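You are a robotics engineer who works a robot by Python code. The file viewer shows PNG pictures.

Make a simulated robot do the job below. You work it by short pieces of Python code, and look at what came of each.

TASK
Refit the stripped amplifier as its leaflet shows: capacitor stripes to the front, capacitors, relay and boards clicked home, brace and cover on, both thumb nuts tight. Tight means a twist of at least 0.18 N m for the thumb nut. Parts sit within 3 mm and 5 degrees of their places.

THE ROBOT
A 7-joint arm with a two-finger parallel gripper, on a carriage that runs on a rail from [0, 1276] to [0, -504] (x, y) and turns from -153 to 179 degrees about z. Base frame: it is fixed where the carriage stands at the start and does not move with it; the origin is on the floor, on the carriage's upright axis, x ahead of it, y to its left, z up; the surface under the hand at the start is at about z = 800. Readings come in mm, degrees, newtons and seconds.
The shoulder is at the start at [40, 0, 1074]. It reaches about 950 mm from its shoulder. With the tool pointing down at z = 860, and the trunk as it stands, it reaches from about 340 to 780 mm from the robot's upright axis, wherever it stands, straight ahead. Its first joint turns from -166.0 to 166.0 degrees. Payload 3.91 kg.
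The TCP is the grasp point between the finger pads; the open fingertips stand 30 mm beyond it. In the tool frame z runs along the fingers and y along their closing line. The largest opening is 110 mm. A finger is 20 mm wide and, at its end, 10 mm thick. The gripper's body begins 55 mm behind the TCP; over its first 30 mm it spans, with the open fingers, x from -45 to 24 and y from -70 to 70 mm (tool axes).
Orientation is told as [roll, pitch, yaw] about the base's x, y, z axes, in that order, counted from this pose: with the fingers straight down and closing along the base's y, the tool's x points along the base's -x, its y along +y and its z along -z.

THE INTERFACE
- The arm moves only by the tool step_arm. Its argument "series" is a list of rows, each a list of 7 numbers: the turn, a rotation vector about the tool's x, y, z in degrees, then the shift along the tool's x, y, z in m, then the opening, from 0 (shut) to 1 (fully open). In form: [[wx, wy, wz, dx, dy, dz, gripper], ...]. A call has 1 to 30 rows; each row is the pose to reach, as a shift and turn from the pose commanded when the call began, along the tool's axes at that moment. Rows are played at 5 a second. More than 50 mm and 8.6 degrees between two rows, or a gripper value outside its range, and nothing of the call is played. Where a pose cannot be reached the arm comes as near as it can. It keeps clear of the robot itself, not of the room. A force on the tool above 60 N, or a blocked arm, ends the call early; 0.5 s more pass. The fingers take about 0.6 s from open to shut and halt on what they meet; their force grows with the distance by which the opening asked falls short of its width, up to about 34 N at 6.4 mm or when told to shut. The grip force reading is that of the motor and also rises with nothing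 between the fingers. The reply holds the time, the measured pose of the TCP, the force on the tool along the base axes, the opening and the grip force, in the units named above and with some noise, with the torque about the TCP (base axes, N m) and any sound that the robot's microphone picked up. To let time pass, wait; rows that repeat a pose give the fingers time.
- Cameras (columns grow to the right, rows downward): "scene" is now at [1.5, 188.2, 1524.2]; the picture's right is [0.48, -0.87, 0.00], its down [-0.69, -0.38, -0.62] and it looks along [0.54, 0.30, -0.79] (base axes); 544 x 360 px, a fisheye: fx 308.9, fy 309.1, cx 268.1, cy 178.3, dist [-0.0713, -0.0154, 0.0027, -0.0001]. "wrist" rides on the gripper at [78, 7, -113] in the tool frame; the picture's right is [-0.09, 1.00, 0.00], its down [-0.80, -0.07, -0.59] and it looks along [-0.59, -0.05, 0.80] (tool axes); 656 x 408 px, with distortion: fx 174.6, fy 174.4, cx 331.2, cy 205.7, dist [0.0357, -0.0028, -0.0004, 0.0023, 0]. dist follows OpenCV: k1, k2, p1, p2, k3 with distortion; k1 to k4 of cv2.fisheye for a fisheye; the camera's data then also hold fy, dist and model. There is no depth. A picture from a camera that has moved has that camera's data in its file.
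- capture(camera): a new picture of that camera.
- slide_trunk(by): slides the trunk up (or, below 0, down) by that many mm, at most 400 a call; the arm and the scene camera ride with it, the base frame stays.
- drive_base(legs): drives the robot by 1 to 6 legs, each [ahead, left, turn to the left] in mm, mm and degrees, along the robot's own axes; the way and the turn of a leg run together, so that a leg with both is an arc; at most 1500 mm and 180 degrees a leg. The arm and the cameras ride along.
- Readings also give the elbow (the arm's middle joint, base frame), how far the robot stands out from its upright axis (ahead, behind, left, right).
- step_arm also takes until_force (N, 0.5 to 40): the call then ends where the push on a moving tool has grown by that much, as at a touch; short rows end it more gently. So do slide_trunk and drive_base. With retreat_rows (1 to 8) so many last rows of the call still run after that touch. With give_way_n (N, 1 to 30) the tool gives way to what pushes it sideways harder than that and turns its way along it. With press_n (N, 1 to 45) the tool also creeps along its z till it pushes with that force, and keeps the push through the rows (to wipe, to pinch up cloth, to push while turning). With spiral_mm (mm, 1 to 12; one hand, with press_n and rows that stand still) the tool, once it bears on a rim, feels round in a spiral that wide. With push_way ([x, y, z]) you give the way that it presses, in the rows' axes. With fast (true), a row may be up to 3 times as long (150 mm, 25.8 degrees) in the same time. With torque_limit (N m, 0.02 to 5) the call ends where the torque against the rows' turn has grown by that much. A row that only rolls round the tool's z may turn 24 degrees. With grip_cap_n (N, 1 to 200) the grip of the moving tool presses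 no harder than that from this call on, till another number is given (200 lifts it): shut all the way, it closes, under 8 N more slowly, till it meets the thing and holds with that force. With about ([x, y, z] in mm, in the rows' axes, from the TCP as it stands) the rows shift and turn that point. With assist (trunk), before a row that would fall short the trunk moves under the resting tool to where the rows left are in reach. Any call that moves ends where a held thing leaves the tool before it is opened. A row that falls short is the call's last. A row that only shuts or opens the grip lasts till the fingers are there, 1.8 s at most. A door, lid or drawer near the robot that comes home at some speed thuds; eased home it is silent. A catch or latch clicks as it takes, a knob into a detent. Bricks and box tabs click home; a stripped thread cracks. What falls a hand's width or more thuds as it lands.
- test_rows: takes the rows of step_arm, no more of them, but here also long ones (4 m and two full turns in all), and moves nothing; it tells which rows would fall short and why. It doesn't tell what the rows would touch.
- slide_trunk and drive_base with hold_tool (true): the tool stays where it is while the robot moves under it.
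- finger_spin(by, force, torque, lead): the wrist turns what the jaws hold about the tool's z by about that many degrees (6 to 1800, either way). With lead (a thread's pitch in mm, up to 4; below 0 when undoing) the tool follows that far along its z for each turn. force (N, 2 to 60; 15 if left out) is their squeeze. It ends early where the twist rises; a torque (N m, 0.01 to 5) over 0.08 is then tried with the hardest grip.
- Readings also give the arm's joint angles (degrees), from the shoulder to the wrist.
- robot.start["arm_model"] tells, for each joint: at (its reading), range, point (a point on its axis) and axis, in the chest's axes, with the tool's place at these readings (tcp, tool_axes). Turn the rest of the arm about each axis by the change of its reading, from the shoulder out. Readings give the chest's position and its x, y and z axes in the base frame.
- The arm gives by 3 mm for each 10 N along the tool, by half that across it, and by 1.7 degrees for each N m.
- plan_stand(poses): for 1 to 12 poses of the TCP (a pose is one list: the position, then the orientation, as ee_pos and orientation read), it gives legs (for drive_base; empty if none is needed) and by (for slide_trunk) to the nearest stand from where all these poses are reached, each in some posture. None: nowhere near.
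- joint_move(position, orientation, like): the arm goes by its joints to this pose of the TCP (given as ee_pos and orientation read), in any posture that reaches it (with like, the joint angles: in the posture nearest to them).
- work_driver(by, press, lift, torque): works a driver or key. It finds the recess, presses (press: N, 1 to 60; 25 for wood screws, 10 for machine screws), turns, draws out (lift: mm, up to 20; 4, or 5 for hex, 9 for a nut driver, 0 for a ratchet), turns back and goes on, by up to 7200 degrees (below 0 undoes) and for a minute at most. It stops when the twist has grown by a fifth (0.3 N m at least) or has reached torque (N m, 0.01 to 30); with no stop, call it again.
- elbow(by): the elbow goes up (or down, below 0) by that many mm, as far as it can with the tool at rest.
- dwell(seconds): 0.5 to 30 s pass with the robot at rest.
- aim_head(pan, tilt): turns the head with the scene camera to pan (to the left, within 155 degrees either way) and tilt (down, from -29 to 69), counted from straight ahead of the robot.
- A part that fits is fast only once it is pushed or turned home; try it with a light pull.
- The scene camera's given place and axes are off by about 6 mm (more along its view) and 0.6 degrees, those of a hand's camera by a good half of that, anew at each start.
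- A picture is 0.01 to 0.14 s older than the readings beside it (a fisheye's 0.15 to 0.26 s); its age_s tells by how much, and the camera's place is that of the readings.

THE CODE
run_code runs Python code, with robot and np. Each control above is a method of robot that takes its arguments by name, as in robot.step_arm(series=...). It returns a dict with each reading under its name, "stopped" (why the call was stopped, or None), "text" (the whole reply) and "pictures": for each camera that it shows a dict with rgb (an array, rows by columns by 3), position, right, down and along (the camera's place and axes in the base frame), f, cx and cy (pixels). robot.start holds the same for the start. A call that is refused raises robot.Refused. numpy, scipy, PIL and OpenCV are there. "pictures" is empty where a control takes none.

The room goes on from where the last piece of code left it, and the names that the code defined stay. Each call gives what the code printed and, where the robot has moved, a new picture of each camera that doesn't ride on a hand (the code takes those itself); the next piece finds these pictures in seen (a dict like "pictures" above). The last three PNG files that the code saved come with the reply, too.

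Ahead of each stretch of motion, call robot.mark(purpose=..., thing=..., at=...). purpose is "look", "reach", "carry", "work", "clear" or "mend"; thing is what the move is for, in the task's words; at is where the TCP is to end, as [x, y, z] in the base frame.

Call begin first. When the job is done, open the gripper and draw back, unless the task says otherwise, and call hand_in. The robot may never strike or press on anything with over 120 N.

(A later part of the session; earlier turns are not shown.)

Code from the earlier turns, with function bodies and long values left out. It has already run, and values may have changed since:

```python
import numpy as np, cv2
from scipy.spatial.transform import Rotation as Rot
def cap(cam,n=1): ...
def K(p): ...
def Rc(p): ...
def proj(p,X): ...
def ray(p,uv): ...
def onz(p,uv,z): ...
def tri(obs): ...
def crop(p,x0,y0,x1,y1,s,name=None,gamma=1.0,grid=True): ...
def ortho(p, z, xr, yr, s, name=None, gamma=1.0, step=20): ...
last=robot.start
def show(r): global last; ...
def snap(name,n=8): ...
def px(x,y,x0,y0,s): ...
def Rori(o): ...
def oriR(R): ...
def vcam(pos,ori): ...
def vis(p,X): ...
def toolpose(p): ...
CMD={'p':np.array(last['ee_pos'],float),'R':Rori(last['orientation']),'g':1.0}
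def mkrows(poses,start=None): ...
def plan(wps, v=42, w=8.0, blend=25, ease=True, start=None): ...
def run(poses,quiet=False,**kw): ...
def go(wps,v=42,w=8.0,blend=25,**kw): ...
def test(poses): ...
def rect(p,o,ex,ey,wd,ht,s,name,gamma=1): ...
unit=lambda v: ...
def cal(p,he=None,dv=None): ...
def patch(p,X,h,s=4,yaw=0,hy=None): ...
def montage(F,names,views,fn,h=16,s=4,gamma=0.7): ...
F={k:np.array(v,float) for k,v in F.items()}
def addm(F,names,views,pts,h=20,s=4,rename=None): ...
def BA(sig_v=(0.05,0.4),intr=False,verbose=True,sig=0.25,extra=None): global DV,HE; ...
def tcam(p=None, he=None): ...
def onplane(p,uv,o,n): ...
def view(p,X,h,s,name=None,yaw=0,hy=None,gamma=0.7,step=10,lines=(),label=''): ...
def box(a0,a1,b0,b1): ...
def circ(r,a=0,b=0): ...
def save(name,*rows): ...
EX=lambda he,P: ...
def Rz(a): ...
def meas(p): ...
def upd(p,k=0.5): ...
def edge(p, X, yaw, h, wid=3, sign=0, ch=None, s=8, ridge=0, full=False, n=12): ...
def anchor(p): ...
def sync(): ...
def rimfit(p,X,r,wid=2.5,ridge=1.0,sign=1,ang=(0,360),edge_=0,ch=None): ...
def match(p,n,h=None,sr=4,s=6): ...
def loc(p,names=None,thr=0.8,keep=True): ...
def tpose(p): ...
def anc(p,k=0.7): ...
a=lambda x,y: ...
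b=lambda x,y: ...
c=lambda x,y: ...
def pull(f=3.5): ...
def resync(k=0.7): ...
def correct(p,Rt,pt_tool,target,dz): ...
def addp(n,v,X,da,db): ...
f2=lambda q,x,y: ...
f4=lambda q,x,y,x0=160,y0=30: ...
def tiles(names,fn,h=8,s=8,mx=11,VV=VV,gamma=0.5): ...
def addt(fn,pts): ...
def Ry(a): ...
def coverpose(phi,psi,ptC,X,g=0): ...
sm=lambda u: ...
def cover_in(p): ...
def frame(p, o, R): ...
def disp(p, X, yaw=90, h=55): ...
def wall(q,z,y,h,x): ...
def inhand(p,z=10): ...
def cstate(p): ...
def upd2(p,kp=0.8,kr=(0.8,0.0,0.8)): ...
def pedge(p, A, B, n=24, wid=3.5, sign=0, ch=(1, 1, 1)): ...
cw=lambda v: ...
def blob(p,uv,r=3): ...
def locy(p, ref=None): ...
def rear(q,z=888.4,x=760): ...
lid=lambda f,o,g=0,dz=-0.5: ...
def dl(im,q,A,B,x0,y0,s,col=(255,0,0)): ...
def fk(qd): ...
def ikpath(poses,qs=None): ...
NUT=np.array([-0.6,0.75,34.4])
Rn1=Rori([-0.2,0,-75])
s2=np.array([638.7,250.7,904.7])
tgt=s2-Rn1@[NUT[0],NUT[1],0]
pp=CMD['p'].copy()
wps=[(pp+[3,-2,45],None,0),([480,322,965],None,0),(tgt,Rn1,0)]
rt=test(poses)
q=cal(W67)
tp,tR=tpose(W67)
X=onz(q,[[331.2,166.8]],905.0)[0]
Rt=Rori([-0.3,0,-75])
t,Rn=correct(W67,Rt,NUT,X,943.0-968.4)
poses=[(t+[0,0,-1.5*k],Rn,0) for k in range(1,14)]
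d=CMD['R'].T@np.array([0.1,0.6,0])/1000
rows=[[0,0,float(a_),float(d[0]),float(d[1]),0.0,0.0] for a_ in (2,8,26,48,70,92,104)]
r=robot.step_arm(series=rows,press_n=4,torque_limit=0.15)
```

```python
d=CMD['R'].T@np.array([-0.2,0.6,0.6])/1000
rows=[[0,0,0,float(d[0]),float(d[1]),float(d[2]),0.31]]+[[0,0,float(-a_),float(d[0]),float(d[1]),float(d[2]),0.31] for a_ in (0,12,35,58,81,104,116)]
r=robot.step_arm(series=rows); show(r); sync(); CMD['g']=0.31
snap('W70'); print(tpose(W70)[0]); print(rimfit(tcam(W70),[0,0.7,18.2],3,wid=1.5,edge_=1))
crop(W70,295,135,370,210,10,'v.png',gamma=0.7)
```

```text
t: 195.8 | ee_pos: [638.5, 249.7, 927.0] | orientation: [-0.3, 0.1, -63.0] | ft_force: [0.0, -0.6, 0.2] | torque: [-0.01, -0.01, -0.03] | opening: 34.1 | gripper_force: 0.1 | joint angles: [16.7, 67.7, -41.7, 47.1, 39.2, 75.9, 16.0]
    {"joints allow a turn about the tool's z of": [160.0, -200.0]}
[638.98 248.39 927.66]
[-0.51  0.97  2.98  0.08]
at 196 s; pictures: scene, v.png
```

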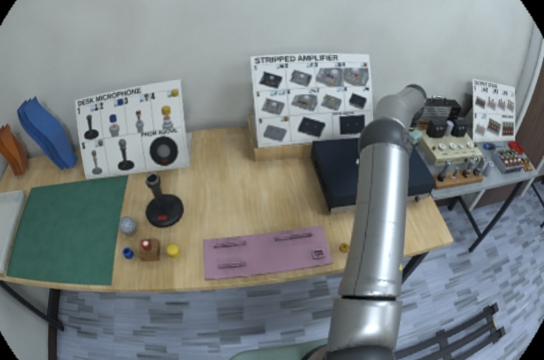

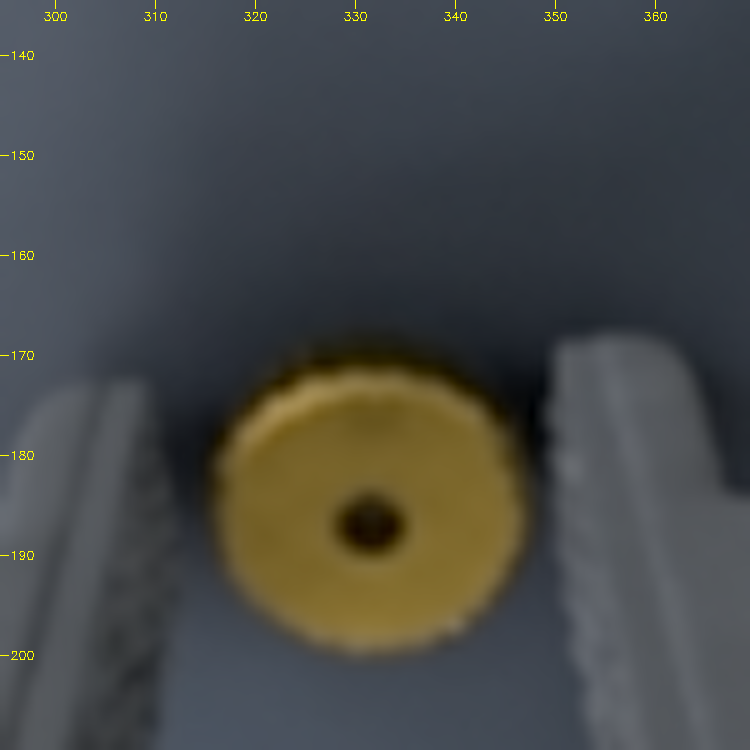

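```python
r=robot.finger_spin(by=1800,force=15,torque=0.25,lead=1.0); show(r); print(r['text']); sync(); CMD['g']=last['opening']/110
snap('W71'); print(tpose(W71)[0]); print(rimfit(tcam(W71),[0,0.7,18.2],3,wid=1.5,edge_=1))
crop(W71,295,135,370,210,10,'v.png',gamma=0.7)
```

```text
t: 258.0 | ee_pos: [639.4, 250.6, 921.6] | orientation: [-0.2, 0.4, -51.3] | ft_force: [0.5, 0.0, -0.1] | torque: [-0.04, 0.01, 0.0] | opening: 39.6 | gripper_force: 0.0 | joint angles: [28.7, 63.0, -7.8, 47.1, 7.4, 70.6, 16.4]
    {'stopped': 'the twist at the wrist rose to the torque asked for', 'mean force': [-0.12, -0.18, -0.31], 'fingers rolled': 1362.0, 'strokes': 11}
t: 258.0
ee_pos: [639.4, 250.6, 921.6]
orientation: [-0.2, 0.4, -51.3]
ft_force: [0.5, 0.0, -0.1]
mean force: [-0.12, -0.18, -0.31]
torque: [-0.04, 0.01, 0.0]
opening: 39.6
gripper_force: 0.0
joint angles: [28.7, 63.0, -7.8, 47.1, 7.4, 70.6, 16.4]
elbow: [350.4, 444.6, 1211.9]
trunk travel left (down, up): [-519.0, 71.0]
robot x, y, heading: [-2.2, 622.5, -0.5]
stands out: [699.0, 209.0, 864.0, 1336.0]
chest position: [-1.3, 621.9, 1073.8]
chest axes: [[1.0, -0.0015, 0.0], [0.0015, 1.0, 0.0], [0.0, 0.0, 1.0]]
head pan, tilt: [-7.9, 46.9]
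fingers rolled: 1362.0
strokes: 11
stopped: the twist at the wrist rose to the torque asked for
[639.1  250.7  922.39]
[-1.11  0.07  3.49  0.12]
at 258 s; pictures: scene, v.png
```

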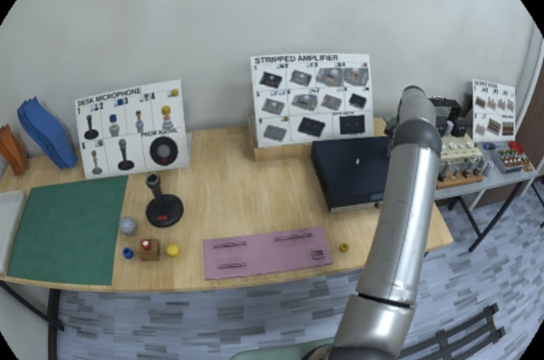

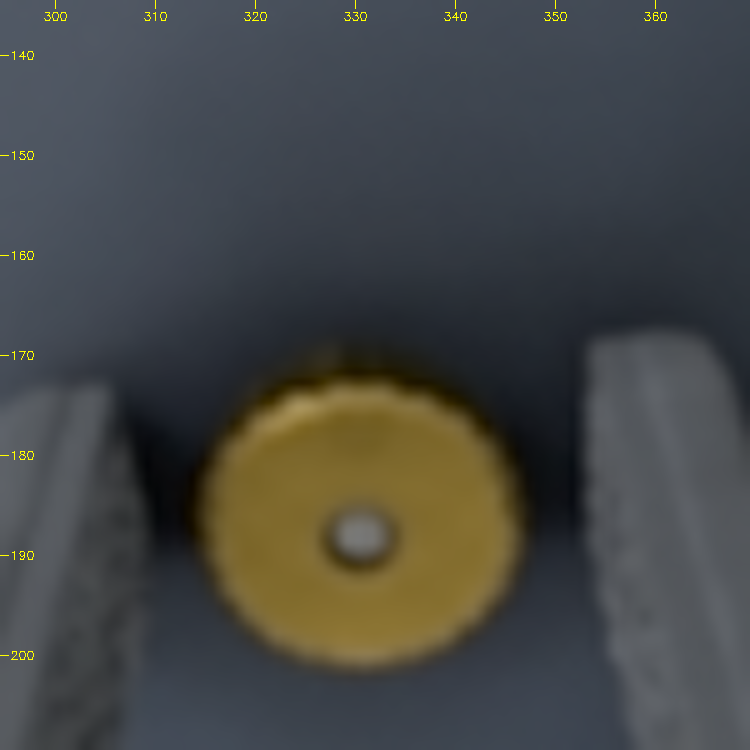

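```python
n2=F['n2']; pp=CMD['p'].copy()
wps=[(pp+[0,0,50],None,0.38),([470,420,968],[0,0,-15],0.42),([n2[0],n2[1],915],[0,0,-5],0.42),([n2[0],n2[1],856],[0,0,-5],0.42)]
poses=plan(wps,blend=[22,50,30]); print(len(poses))
for a_ in poses: print(np.round(a_[0]),end=' ')
rt=test(poses)
assert 'every row' in rt['text']
robot.mark(purpose='reach',thing='thumb nut',at=[398.0,489.1,833.0])
r=run(poses)
snap('W72'); snap('S72')
q=cal(W72); tp,tR=tpose(W72); print(tp,oriR(tR),CMD['p'])
save('v.png',[view(q,F['n2'],30,10)])
print(rimfit(q,F['n2'],3,wid=1.5,edge_=1))
crop(S72,290,110,450,270,6,'s.png',gamma=0.7)
```

```text
15
[639. 250. 937.] [637. 252. 962.] [620. 270. 971.] [598. 291. 970.] [576. 313. 970.] [554. 335. 969.] [533. 357. 969.] [511. 379. 969.] [487. 402. 967.] [464. 426. 959.] [441. 448. 947.] [416. 472. 928.] [400. 488. 901.] [398. 489. 872.] [398. 489. 856.] every row is in reach
t: 261.4 | ee_pos: [320.2, 372.0, 859.4] | orientation: [0.2, 0.1, 18.8] | ft_force: [0.2, -0.3, 0.0] | torque: [0.0, -0.02, 0.0] | opening: 46.1 | gripper_force: 0.0 | joint angles: [45.2, 29.1, 4.1, 130.6, -5.5, 20.7, -55.3]
    {"joints allow a turn about the tool's z of": [290.0, -170.0]}
[320.99 371.05 858.75] [ 0.18  0.09 18.85] [397.96 489.08 856.  ]
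[-0.43  0.32  2.    0.17]
at 261 s; pictures: scene, v.png, s.png
```

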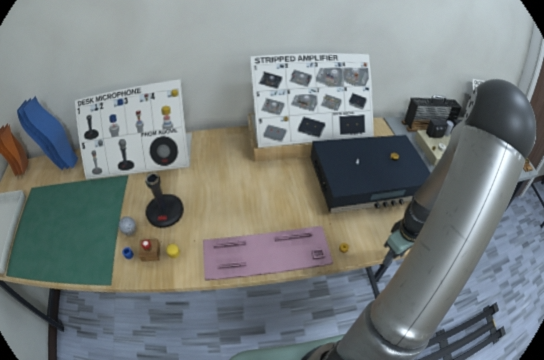

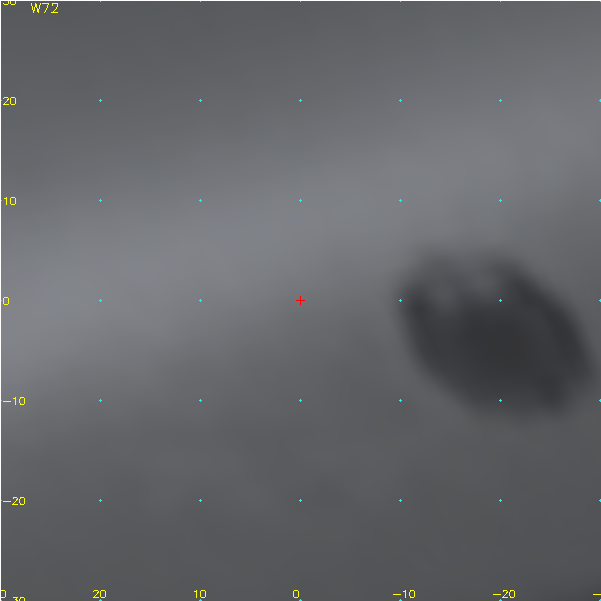

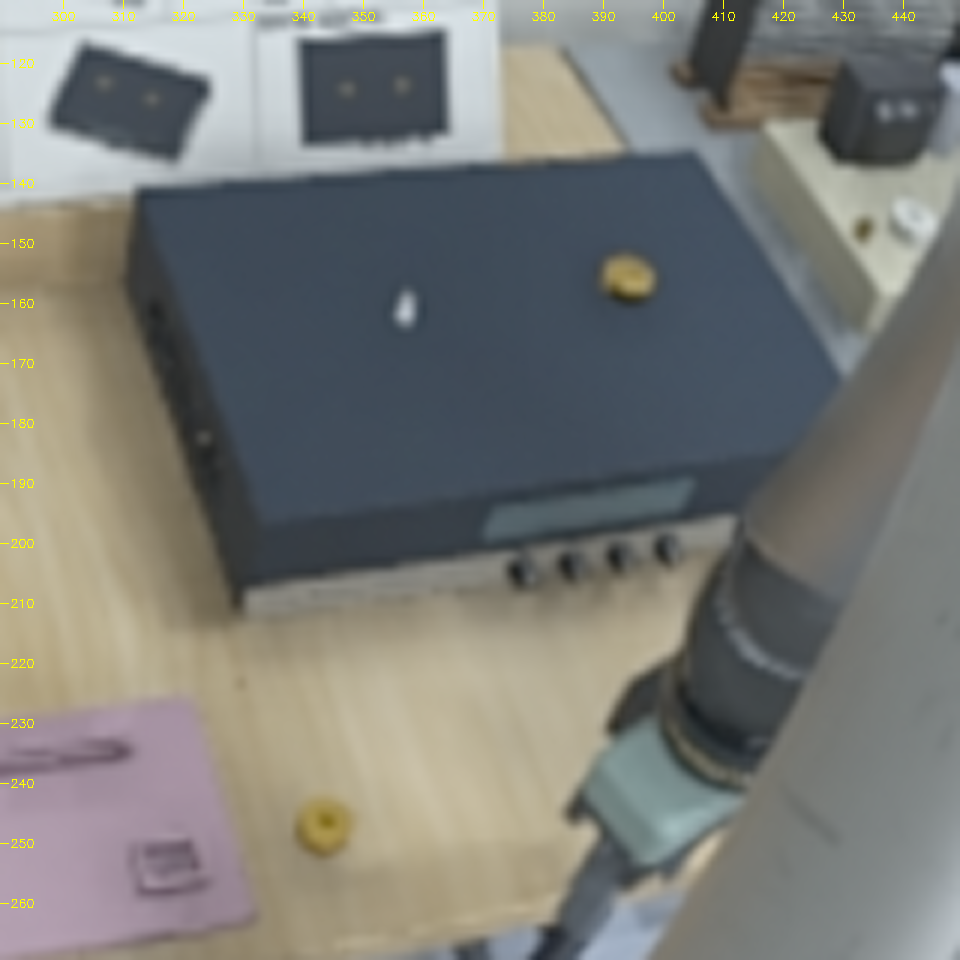

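```python
print(oriR(poses[0][1]), oriR(CMD['R']))
def fullsync(p):
    t_,R_=meas(p); CMD['p']=t_.copy(); CMD['R']=R_.copy(); print('synced',CMD['p'],oriR(CMD['R']))
fullsync(W72)
wps=[([n2[0],n2[1],856],[0,0,19],0.42)]
poses=plan(wps); print(len(poses)); print(np.round(mkrows(poses),4)); test(poses)
```

```text
[ -0.04   0.08 -75.02] [ 0.  0. -5.]
synced [320.6  371.53 859.08] [ 0.19  0.1  18.83]
6
[[ 0.02 -0.01 -0.02 -0.01  0.01  0.    0.42]
 [ 0.05 -0.03 -0.05 -0.03  0.02  0.    0.42]
 [ 0.09 -0.05 -0.09 -0.06  0.04  0.    0.42]
 [ 0.14 -0.07 -0.13 -0.08  0.06  0.    0.42]
 [ 0.17 -0.09 -0.16 -0.1   0.08  0.    0.42]
 [ 0.19 -0.1  -0.17 -0.11  0.09  0.    0.42]]
every row is in reach
at 261 s; pictures: scene
```

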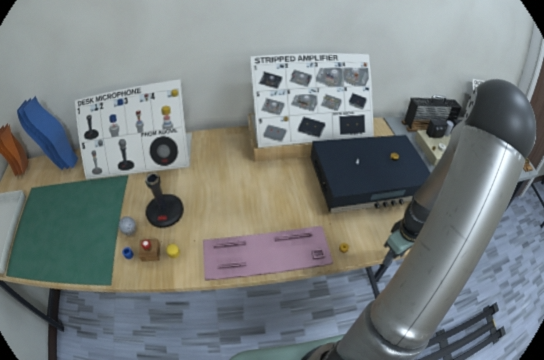

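```python
robot.mark(purpose='mend',thing='thumb nut',at=[398.0,489.1,857.0])
r=go([([n2[0],n2[1],857],[0,0,19],0.42)])
snap('W73')
q=cal(W73); tp,tR=tpose(W73); print(tp,oriR(tR),CMD['p'])
save('v.png',[view(q,F['n2'],30,10)])
rf=rimfit(q,F['n2'],3,wid=1.5,edge_=1); print(rf)
```

```text
t: 263.1 | ee_pos: [398.2, 489.8, 857.3] | orientation: [0.1, 0.1, 18.8] | ft_force: [0.2, -0.3, 0.4] | torque: [0.0, 0.01, -0.01] | opening: 46.1 | gripper_force: 0.0 | joint angles: [22.5, 29.8, 2.5, 129.6, -3.4, 20.8, -35.9]
    {"joints allow a turn about the tool's z of": [270.0, -190.0]}
[398.51 489.11 856.64] [ 0.14  0.1  18.81] [397.96 489.08 857.  ]
[-0.29  1.62  2.96  0.13]
at 263 s; pictures: scene, v.png
```

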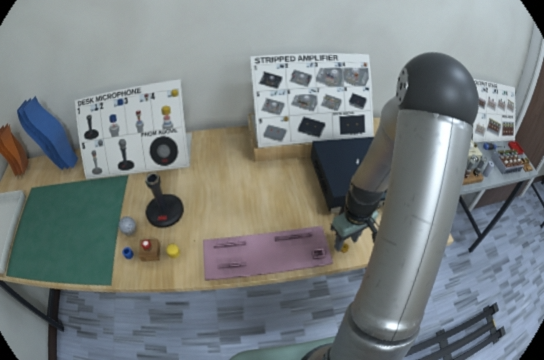

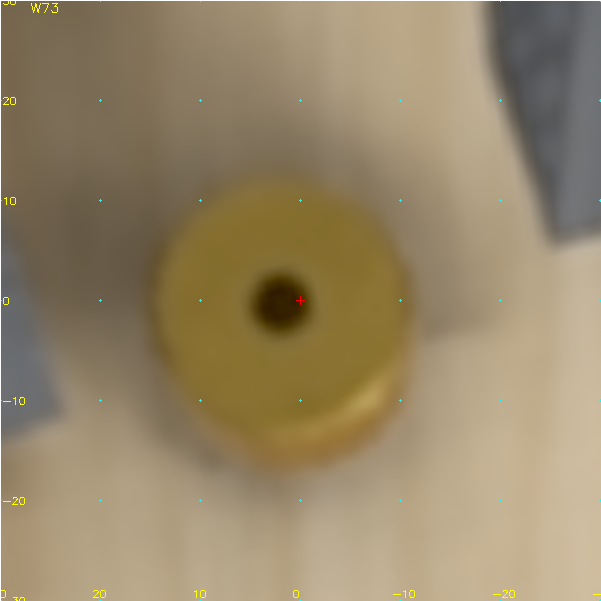

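```python
Rt=Rori([0,0,18.8])
t,Rn=correct(W73,Rt,[0,0.7,0],F['n2']+[-0.2,1.7,0],833.2-857.0)
robot.mark(purpose='reach',thing='thumb nut',at=[398.0,490.0,834.0])
r=run(plan([(t,Rn,0.34)],v=12)+[(t,Rn,0.0)])
snap('W74'); tp,tR=tpose(W74); print(tp,oriR(tR))
zt=(tp[2]+last['ee_pos'][2])/2-816.2
rf=rimfit(tcam(W74),[0,0.7,zt],3,wid=1.5,edge_=1); print(zt,rf)
assert 23.5<last['opening']<27 and abs(rf[0])<2
NUT=np.array([rf[0],0.7+rf[1],zt+16.2])
upd(W74,0.6)
Rn2=Rot.from_euler('z',45-18.8,degrees=True).as_matrix()@CMD['R']
s1=np.array([638.4,386.1,904.7])
tgt=s1-Rn2@[NUT[0],NUT[1],0]; tgt[2]=970
pp=CMD['p'].copy()
wps=[(pp+[3,-2,45],None,0),([470,458,965],Rot.from_euler('z',10,degrees=True).as_matrix()@CMD['R'],0),(tgt,Rn2,0)]
poses=plan(wps,blend=[25,50])
for a_ in poses: print(np.round(a_[0]),end=' ')
rt=test(poses)
assert 'every row' in rt['text']
robot.mark(purpose='carry',thing='thumb nut',at=[float(tgt[0]),float(tgt[1]),928.0])
r=run(poses)
snap('W75'); q=cal(W75); tp,tR=tpose(W75); print(tp,oriR(tR),CMD['p'],oriR(CMD['R']))
print(rimfit(tcam(W75),[0,0.7,zt],3,wid=1.5,edge_=1))
crop(W75,0,0,656,408,2,'w.png',gamma=0.7)
crop(W75,300,135,365,205,14,'v.png',gamma=0.7)
print(proj(q,[s1,s1-[0,0,15.7]]))
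```

```text
correction [ -0.53   1.01 -23.8 ]
t: 264.4 | ee_pos: [396.7, 490.6, 831.1] | orientation: [-0.1, -0.5, 18.8] | ft_force: [0.2, 0.0, 0.4] | torque: [-0.02, 0.03, 0.02] | opening: 25.1 | gripper_force: 34.2 | joint angles: [22.2, 33.4, 2.2, 130.0, -3.7, 16.4, -35.6]
    {"joints allow a turn about the tool's z of": [270.0, -200.0]}
[396.57 488.84 831.58] [-0.06 -0.27 18.71]
15.137885359395227 [0.08 0.15 3.   0.05]
cmd [397.43 490.09 833.2 ] ee-cmd [-0.73  0.51 -2.1 ] cam-cmd [-0.86 -1.26 -1.62] rot [ 0.15 -0.25 -0.24]
[398. 489. 849.] [404. 486. 877.] [427. 476. 911.] [452. 466. 941.] [483. 453. 960.] [519. 437. 966.] [557. 421. 968.] [595. 404. 969.] [624. 392. 970.] [639. 386. 970.] every row is in reach
t: 266.9 | ee_pos: [639.7, 387.3, 968.7] | orientation: [0.0, 0.0, 45.2] | ft_force: [0.3, 0.6, -0.1] | torque: [0.04, -0.04, 0.0] | opening: 25.1 | gripper_force: 34.0 | joint angles: [26.6, 48.1, 9.6, 68.7, -7.9, 63.8, -61.9]
    {"joints allow a turn about the tool's z of": [260.0, -130.0]}
[641.64 385.86 969.66] [ 0.19 -0.06 45.1 ] [639.06 385.56 970.  ] [-0.1  -0.27 45.05]
[0.09 0.14 2.94 0.06]
[[331.78 162.12]
 [331.68 156.55]]
at 267 s; pictures: scene, w.png, v.png
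```

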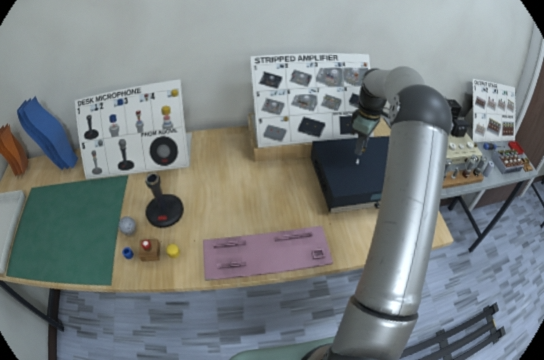

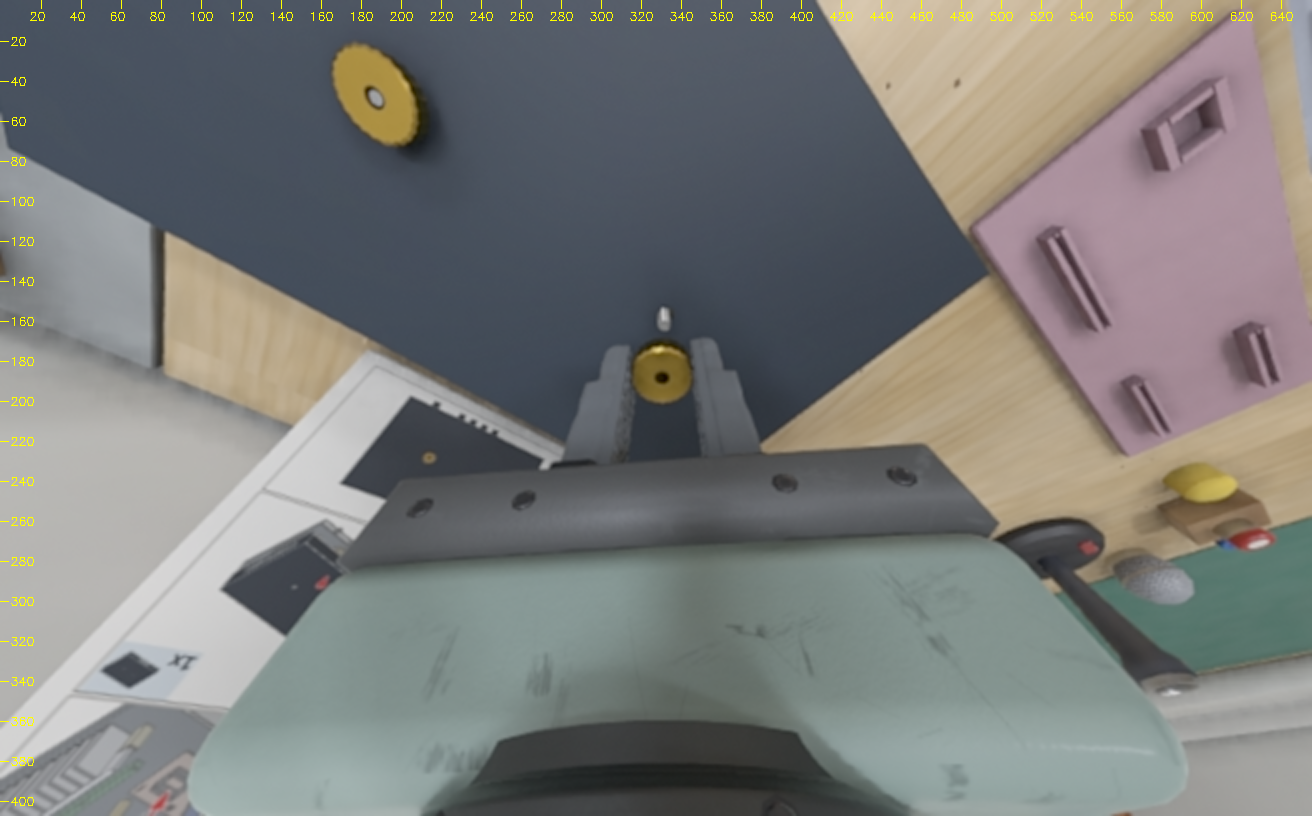

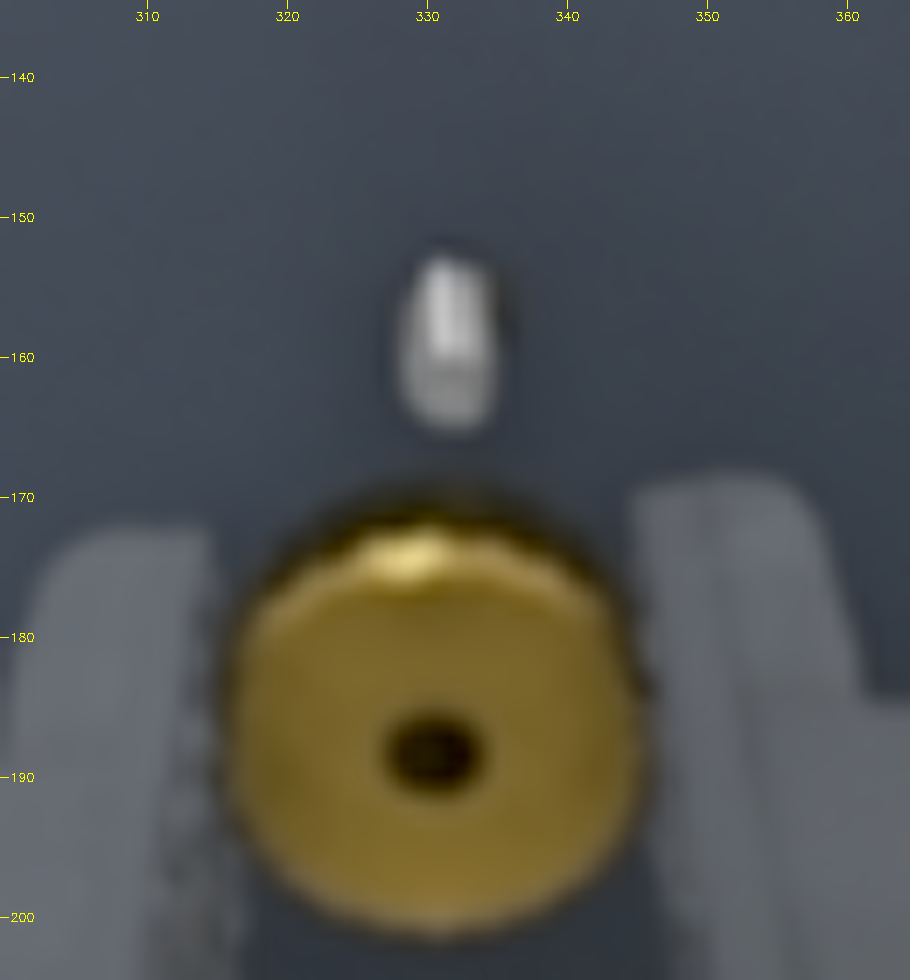

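```python
X=onz(q,[[331.7,162.85]],905.1)[0]; print(X,NUT)
Rt=Rori([0.1,-0.1,45.1])
t,Rn=correct(W75,Rt,NUT,X,940.5-969.3)
r=go([(t,Rn,0)],v=16)
poses=[(t+[0,0,-2.0*k],Rn,0) for k in range(1,12)]
r=run(poses,until_force=4)
snap('W76'); print(tpose(W76)[0]); print(rimfit(tcam(W76),[0,0.7,zt],3,wid=1.5,edge_=1))
crop(W76,300,135,365,205,10,'v.png',gamma=0.7)
```

```text
[638.94 386.45 905.1 ] [ 0.08  0.85 31.34]
correction [ -2.04  -0.04 -28.8 ]
t: 267.7 | ee_pos: [637.2, 386.9, 940.0] | orientation: [0.0, 0.0, 45.2] | ft_force: [-0.2, -0.3, -0.8] | torque: [0.01, 0.01, 0.0] | opening: 25.0 | gripper_force: 33.8 | joint angles: [26.7, 49.7, 9.4, 70.7, -8.2, 60.3, -61.7]
    {"joints allow a turn about the tool's z of": [270.0, -130.0]}
t: 270.1 | ee_pos: [638.1, 387.6, 926.1] | orientation: [0.0, 0.0, 45.2] | ft_force: [0.4, 0.3, 0.4] | torque: [-0.01, -0.04, 0.02] | opening: 25.0 | gripper_force: 34.4 | joint angles: [26.6, 50.8, 9.3, 71.0, -8.3, 58.9, -61.6]
    {'stopped': "stopped in row 10: the force on the tool changed by as much as was asked; the commanded pose now lies on the row's line, as far along as the tool got", "joints allow a turn about the tool's z of": [270.0, -130.0], 'stopped in row 10': "the force on the tool changed by as much as was asked; the commanded pose now lies on the row's line, as far along as the tool got"}
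STOPPED stopped in row 10: the force on the tool changed by as much as was asked; the commanded pose now lies on the row's line, as far along as the tool got
[639.03 385.76 925.31]
[0.44 0.26 3.05 0.04]
at 270 s; pictures: scene, v.png
```

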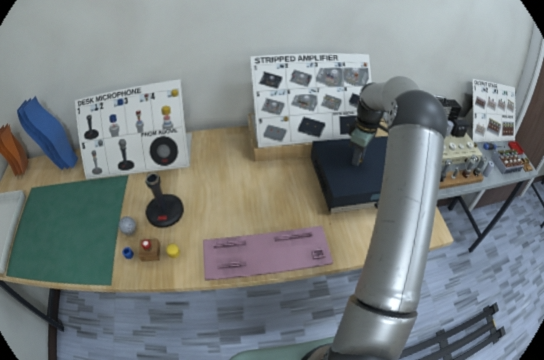

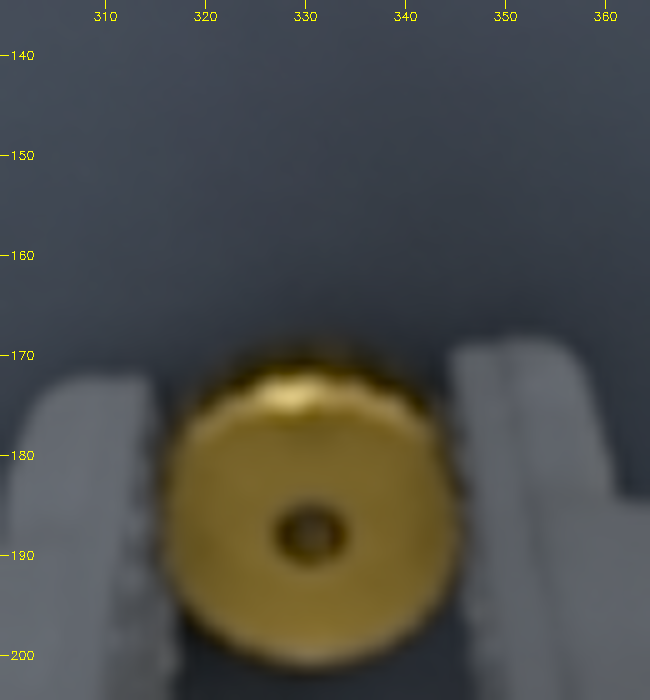

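```python
robot.mark(purpose='work',thing='thumb nut',at=[638.4,386.5,923.0])
rows=[[0,0,float(a_),0,0,0,0.0] for a_ in (2,8,26,49,72,95,118,141,155)]
r=robot.step_arm(series=rows,press_n=4,torque_limit=0.15); show(r)
assert not r['stopped']
rows=[[0,0,0,0,0,0,0.31],[0,0,-6,0,0,-0.003,0.31]]+[[0,0,float(-a_),0,0,-0.003,0.31] for a_ in (22,45,68,91,114,128)]
r=robot.step_arm(series=rows); show(r)
snap('W77'); fullsync(W77); CMD['g']=0.31
z_=CMD['p'][2]-909.0; print(z_,rimfit(tcam(W77),[0,0.7,z_],3,wid=1.5,edge_=1))
crop(W77,295,135,370,210,10,'v.png',gamma=0.7)
```

```text
t: 272.5 | ee_pos: [637.2, 385.4, 926.2] | orientation: [0.1, 0.1, -110.0] | ft_force: [-2.4, -0.6, 1.4] | torque: [-0.05, -0.02, 0.0] | opening: 25.0 | gripper_force: 34.0 | joint angles: [7.7, 52.8, -24.8, 71.2, 22.6, 60.6, 75.2]
    {"joints allow a turn about the tool's z of": [110.0, -290.0]}
t: 275.2 | ee_pos: [637.0, 386.5, 927.4] | orientation: [0.0, -0.1, 18.4] | ft_force: [0.2, -0.3, 0.1] | torque: [-0.03, -0.04, 0.02] | opening: 33.9 | gripper_force: 0.1 | joint angles: [23.5, 50.3, 3.6, 71.4, -3.1, 58.4, -38.0]
    {"joints allow a turn about the tool's z of": [240.0, -160.0]}
synced [637.58 386.16 926.68] [-0.   -0.11 18.39]
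17.680269082456107 [-0.81 -0.39  3.05  0.05]
at 275 s; pictures: scene, v.png
```

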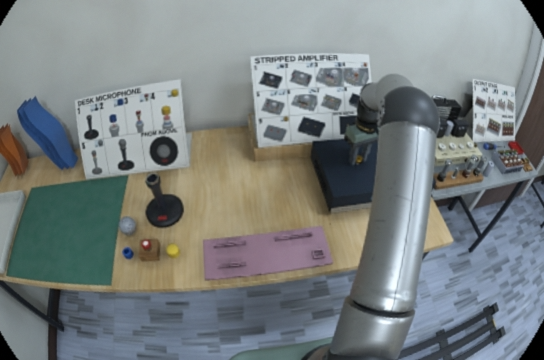

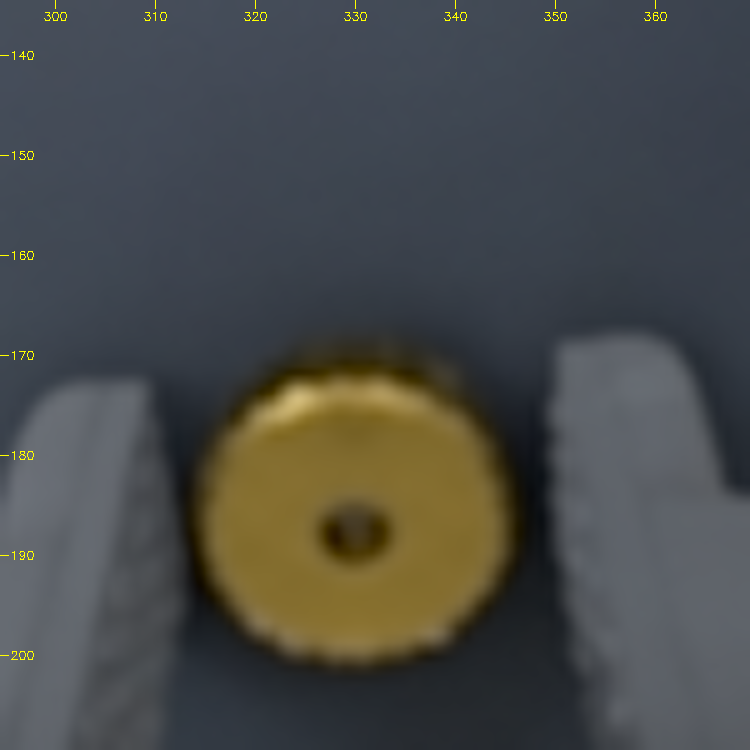

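```python
r=robot.finger_spin(by=1800,force=15,torque=0.25,lead=1.0); show(r); print(r['text'])
snap('W78'); fullsync(W78); CMD['g']=last['opening']/110
z_=CMD['p'][2]-905.0; print(z_,rimfit(tcam(W78),[0,0.7,z_],3,wid=1.5,edge_=1))
save('v.png',[crop(W71,295,150,370,210,8,None,gamma=0.7),crop(W78,295,150,370,210,8,None,gamma=0.7)])
crop(W78,0,0,656,408,2,'w.png',gamma=0.7)
```

```text
t: 334.9 | ee_pos: [638.4, 386.6, 923.1] | orientation: [0.1, 0.0, -41.9] | ft_force: [-0.4, 0.1, -0.1] | torque: [0.01, 0.02, 0.01] | opening: 41.0 | gripper_force: 0.0 | joint angles: [17.5, 50.8, -6.9, 71.4, 6.3, 58.1, 16.6]
    {'stopped': 'the twist at the wrist rose to the torque asked for', 'mean force': [-0.13, -0.28, -0.03], 'fingers rolled': 1316.0, 'strokes': 11}
t: 334.9
ee_pos: [638.4, 386.6, 923.1]
orientation: [0.1, 0.0, -41.9]
ft_force: [-0.4, 0.1, -0.1]
mean force: [-0.13, -0.28, -0.03]
torque: [0.01, 0.02, 0.01]
opening: 41.0
gripper_force: 0.0
joint angles: [17.5, 50.8, -6.9, 71.4, 6.3, 58.1, 16.6]
elbow: [341.9, 522.4, 1284.0]
trunk travel left (down, up): [-519.0, 71.0]
robot x, y, heading: [-2.2, 622.5, -0.5]
stands out: [694.0, 209.0, 864.0, 1336.0]
chest position: [-1.3, 621.9, 1073.8]
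chest axes: [[1.0, -0.0015, 0.0], [0.0015, 1.0, 0.0], [0.0, 0.0, 1.0]]
head pan, tilt: [-7.9, 46.9]
fingers rolled: 1316.0
strokes: 11
stopped: the twist at the wrist rose to the torque asked for
synced [637.69 386.17 922.99] [  0.09   0.   -41.96]
17.991121067462814 [-1.02  0.11  3.53  0.09]
at 335 s; pictures: scene, v.png, w.png
```

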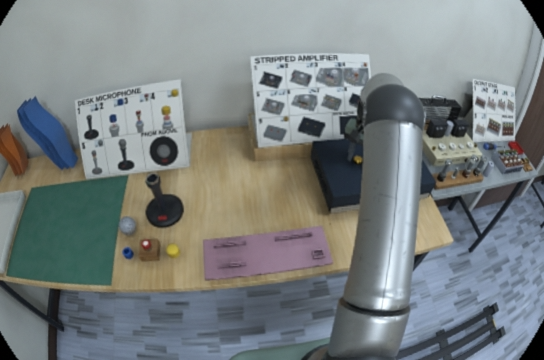

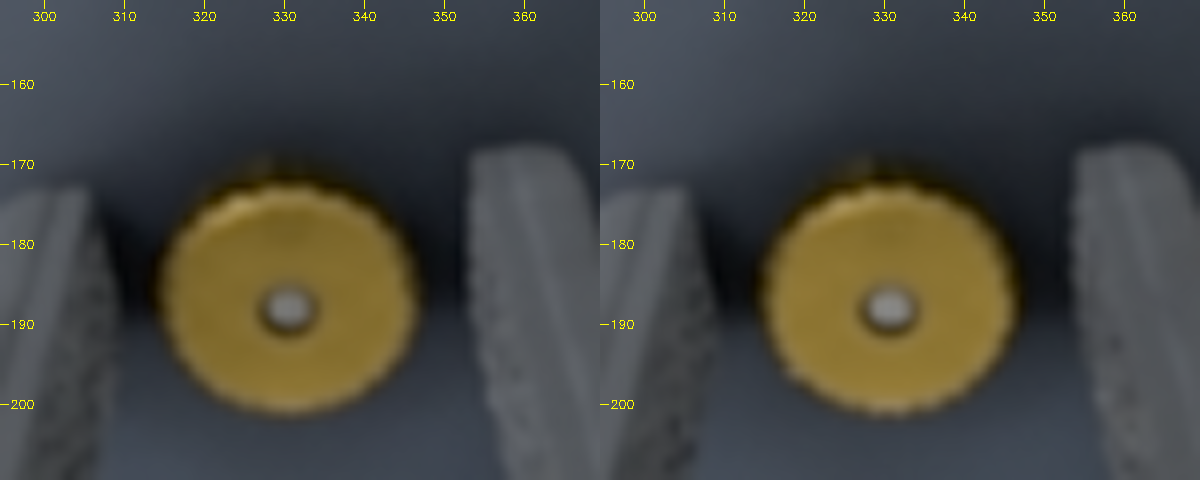

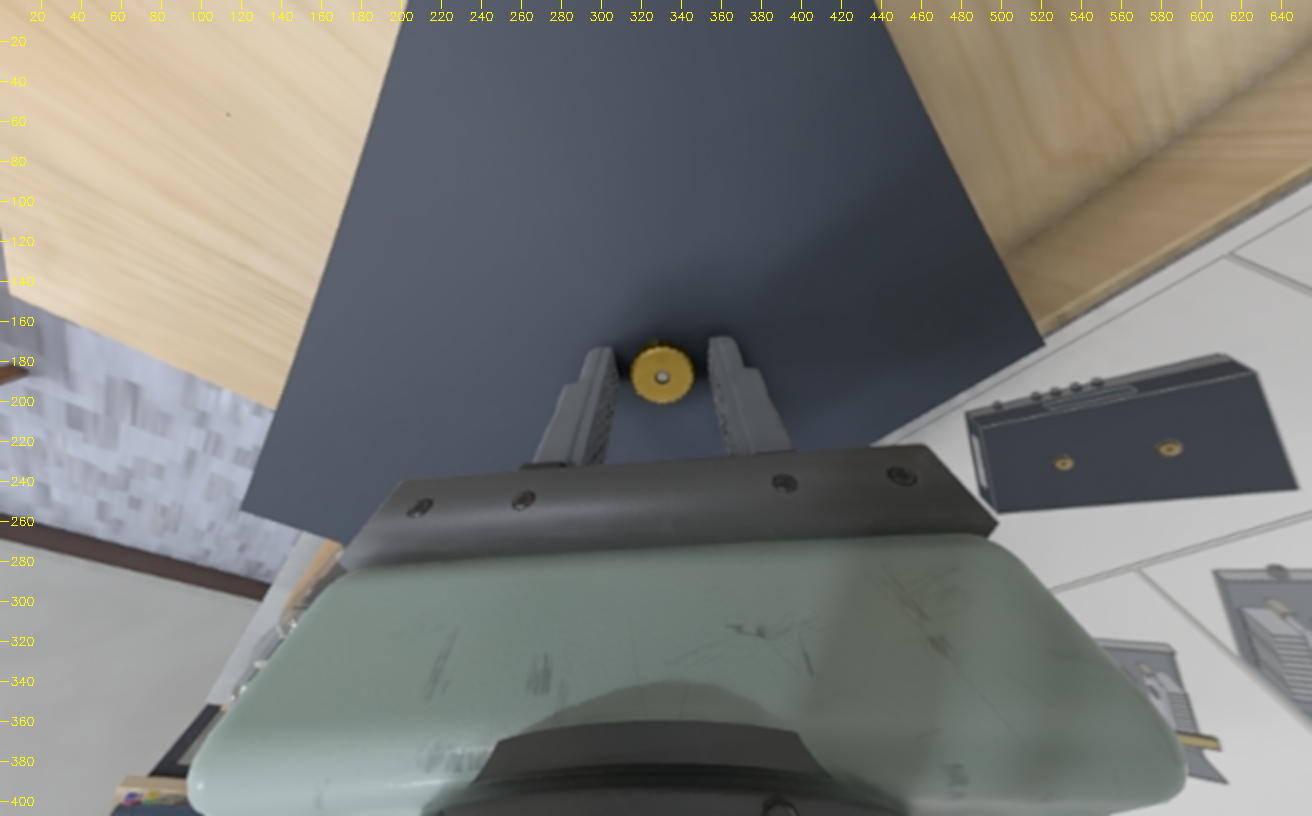

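```python
pp=CMD['p'].copy(); print(oriR(CMD['R']))
poses=plan([(pp+[0,0,60],None,0.5),([450,550,1030],None,1.0)],blend=30)
rt=test(poses); assert 'every row' in rt['text']
robot.mark(purpose='clear',thing='thumb nut',at=[450,550,1030])
r=run(poses)
snap('S79'); snap('W79'); rear(S79)
crop(S79,290,110,470,260,6,'s.png',gamma=0.7); crop(S79,0,0,544,360,2,'v.png',gamma=0.8)
for nm in ('s1','s2'): print(nm,proj(S79,[F[nm][0],F[nm][1],905])[0]+[-2.7,0])
```

```text
[  0.09   0.   -41.96]
every row is in reach
t: 337.4 | ee_pos: [452.0, 551.3, 1030.3] | orientation: [0.2, -0.3, -41.9] | ft_force: [0.2, -0.1, -0.5] | torque: [-0.02, 0.01, 0.02] | opening: 110.0 | gripper_force: 0.1 | joint angles: [3.3, 12.3, -7.1, 117.9, 1.9, 49.6, 30.2]
    {"joints allow a turn about the tool's z of": [150.0, -210.0]}
rear edge [ -0.08 757.27]
s1 [357.59 158.33]
s2 [394.13 155.12]
at 337 s; pictures: scene, s.png, v.png
```

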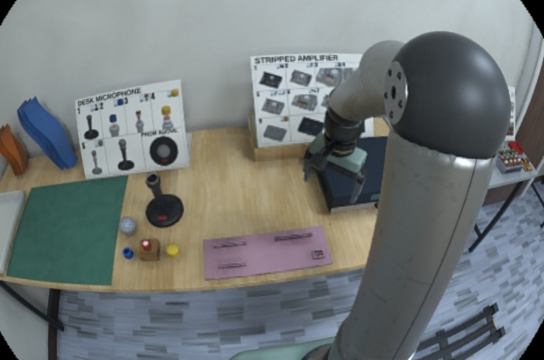

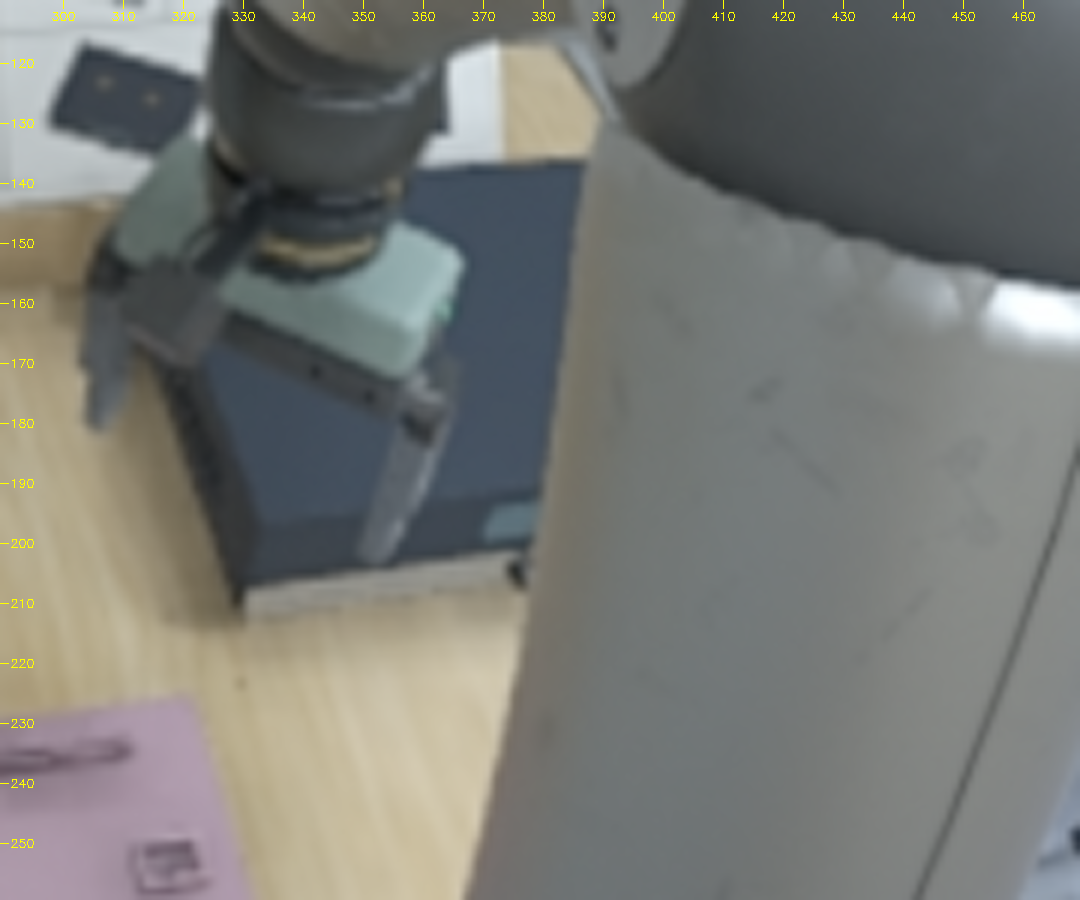

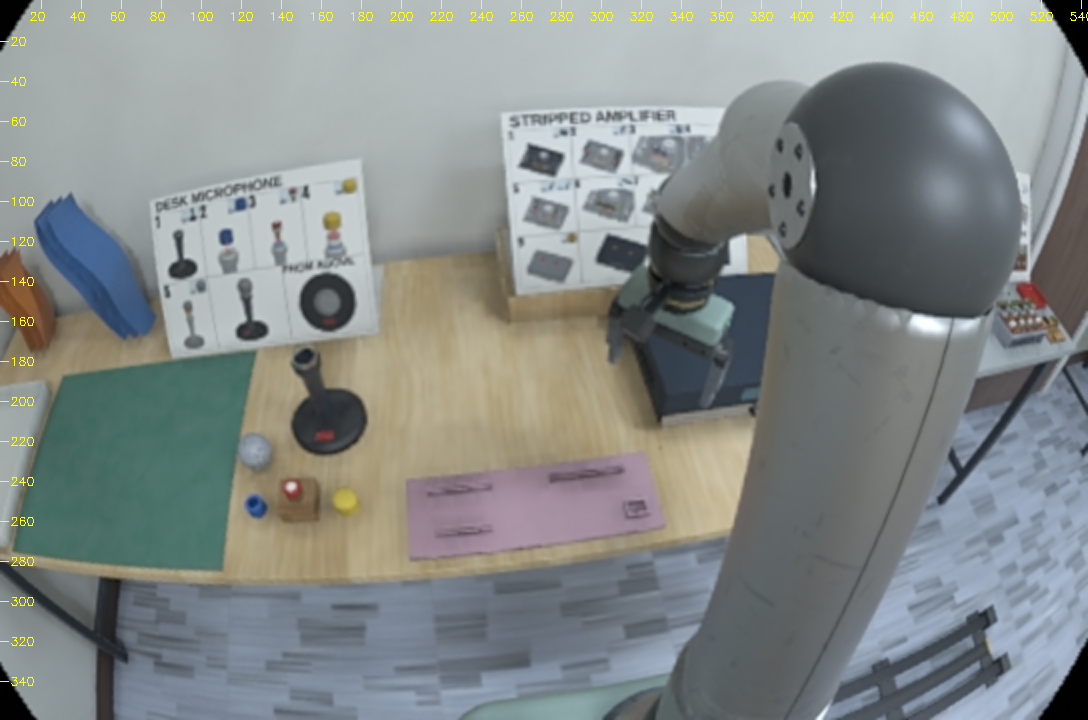

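```python
crop(W79,0,0,656,408,2,'w.png',gamma=0.7)
def ed(q,A,B,k):
    uv,s_=pedge(q,A,B,40,wid=5); X=onz(q,uv,889); return np.median(X[:,k]), np.degrees(np.polyfit(X[:,1-k],X[:,k],1)[0])
q=cal(W78); c_=rimfit(q,[638.4,386.1,905],3.5,wid=1.5,edge_=1); print('nut',638.4+c_[0],386.1+c_[1])
print('front',ed(q,[518,200,889],[518,370,889],0),'rear',ed(q,[758,390,889],[758,490,889],0),'left',ed(q,[690,502,889],[750,502,889],1))
q=cal(W69); c_=rimfit(q,[638.7,250.5,909],3,wid=1.5,edge_=1); print('nut',638.7+c_[0],250.5+c_[1])
print('right',ed(q,[600,135,889],[720,135,889],1),'left',ed(q,[600,502,889],[730,502,889],1))
for S in (S64,S72,S79):
    uv,s_=pedge(S,[518,495,838],[518,440,838],30,wid=2); print(S['name'],uv.mean(0))
```

```text
nut 638.4833898129989 385.55783098283547
front (np.float64(517.3995747909732), np.float64(-0.30682581819298493)) rear (np.float64(757.2464479596694), np.float64(0.8274426242298522)) left (np.float64(502.2417259819841), np.float64(0.2832908370731291))
nut 638.693876587663 249.06012703468073
right (np.float64(133.97790866720734), np.float64(0.5404814799730655)) left (np.float64(501.46290613588167), np.float64(3.00869918881327))
S64 [343.71 205.82]
S72 [343.66 205.85]
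S79 [343.68 205.89]
at 337 s; pictures: w.png
```

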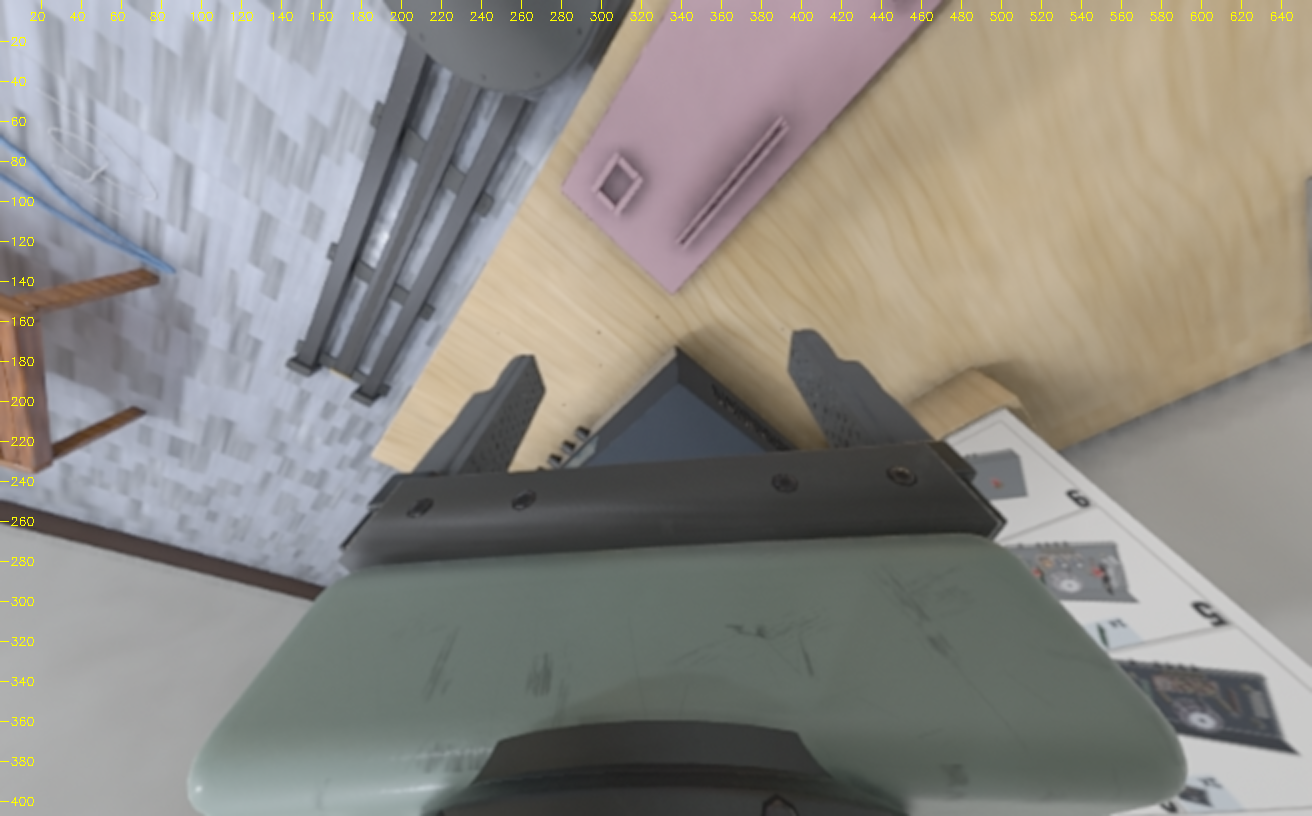

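Request:
hand_in()

```text
Handed in.
```

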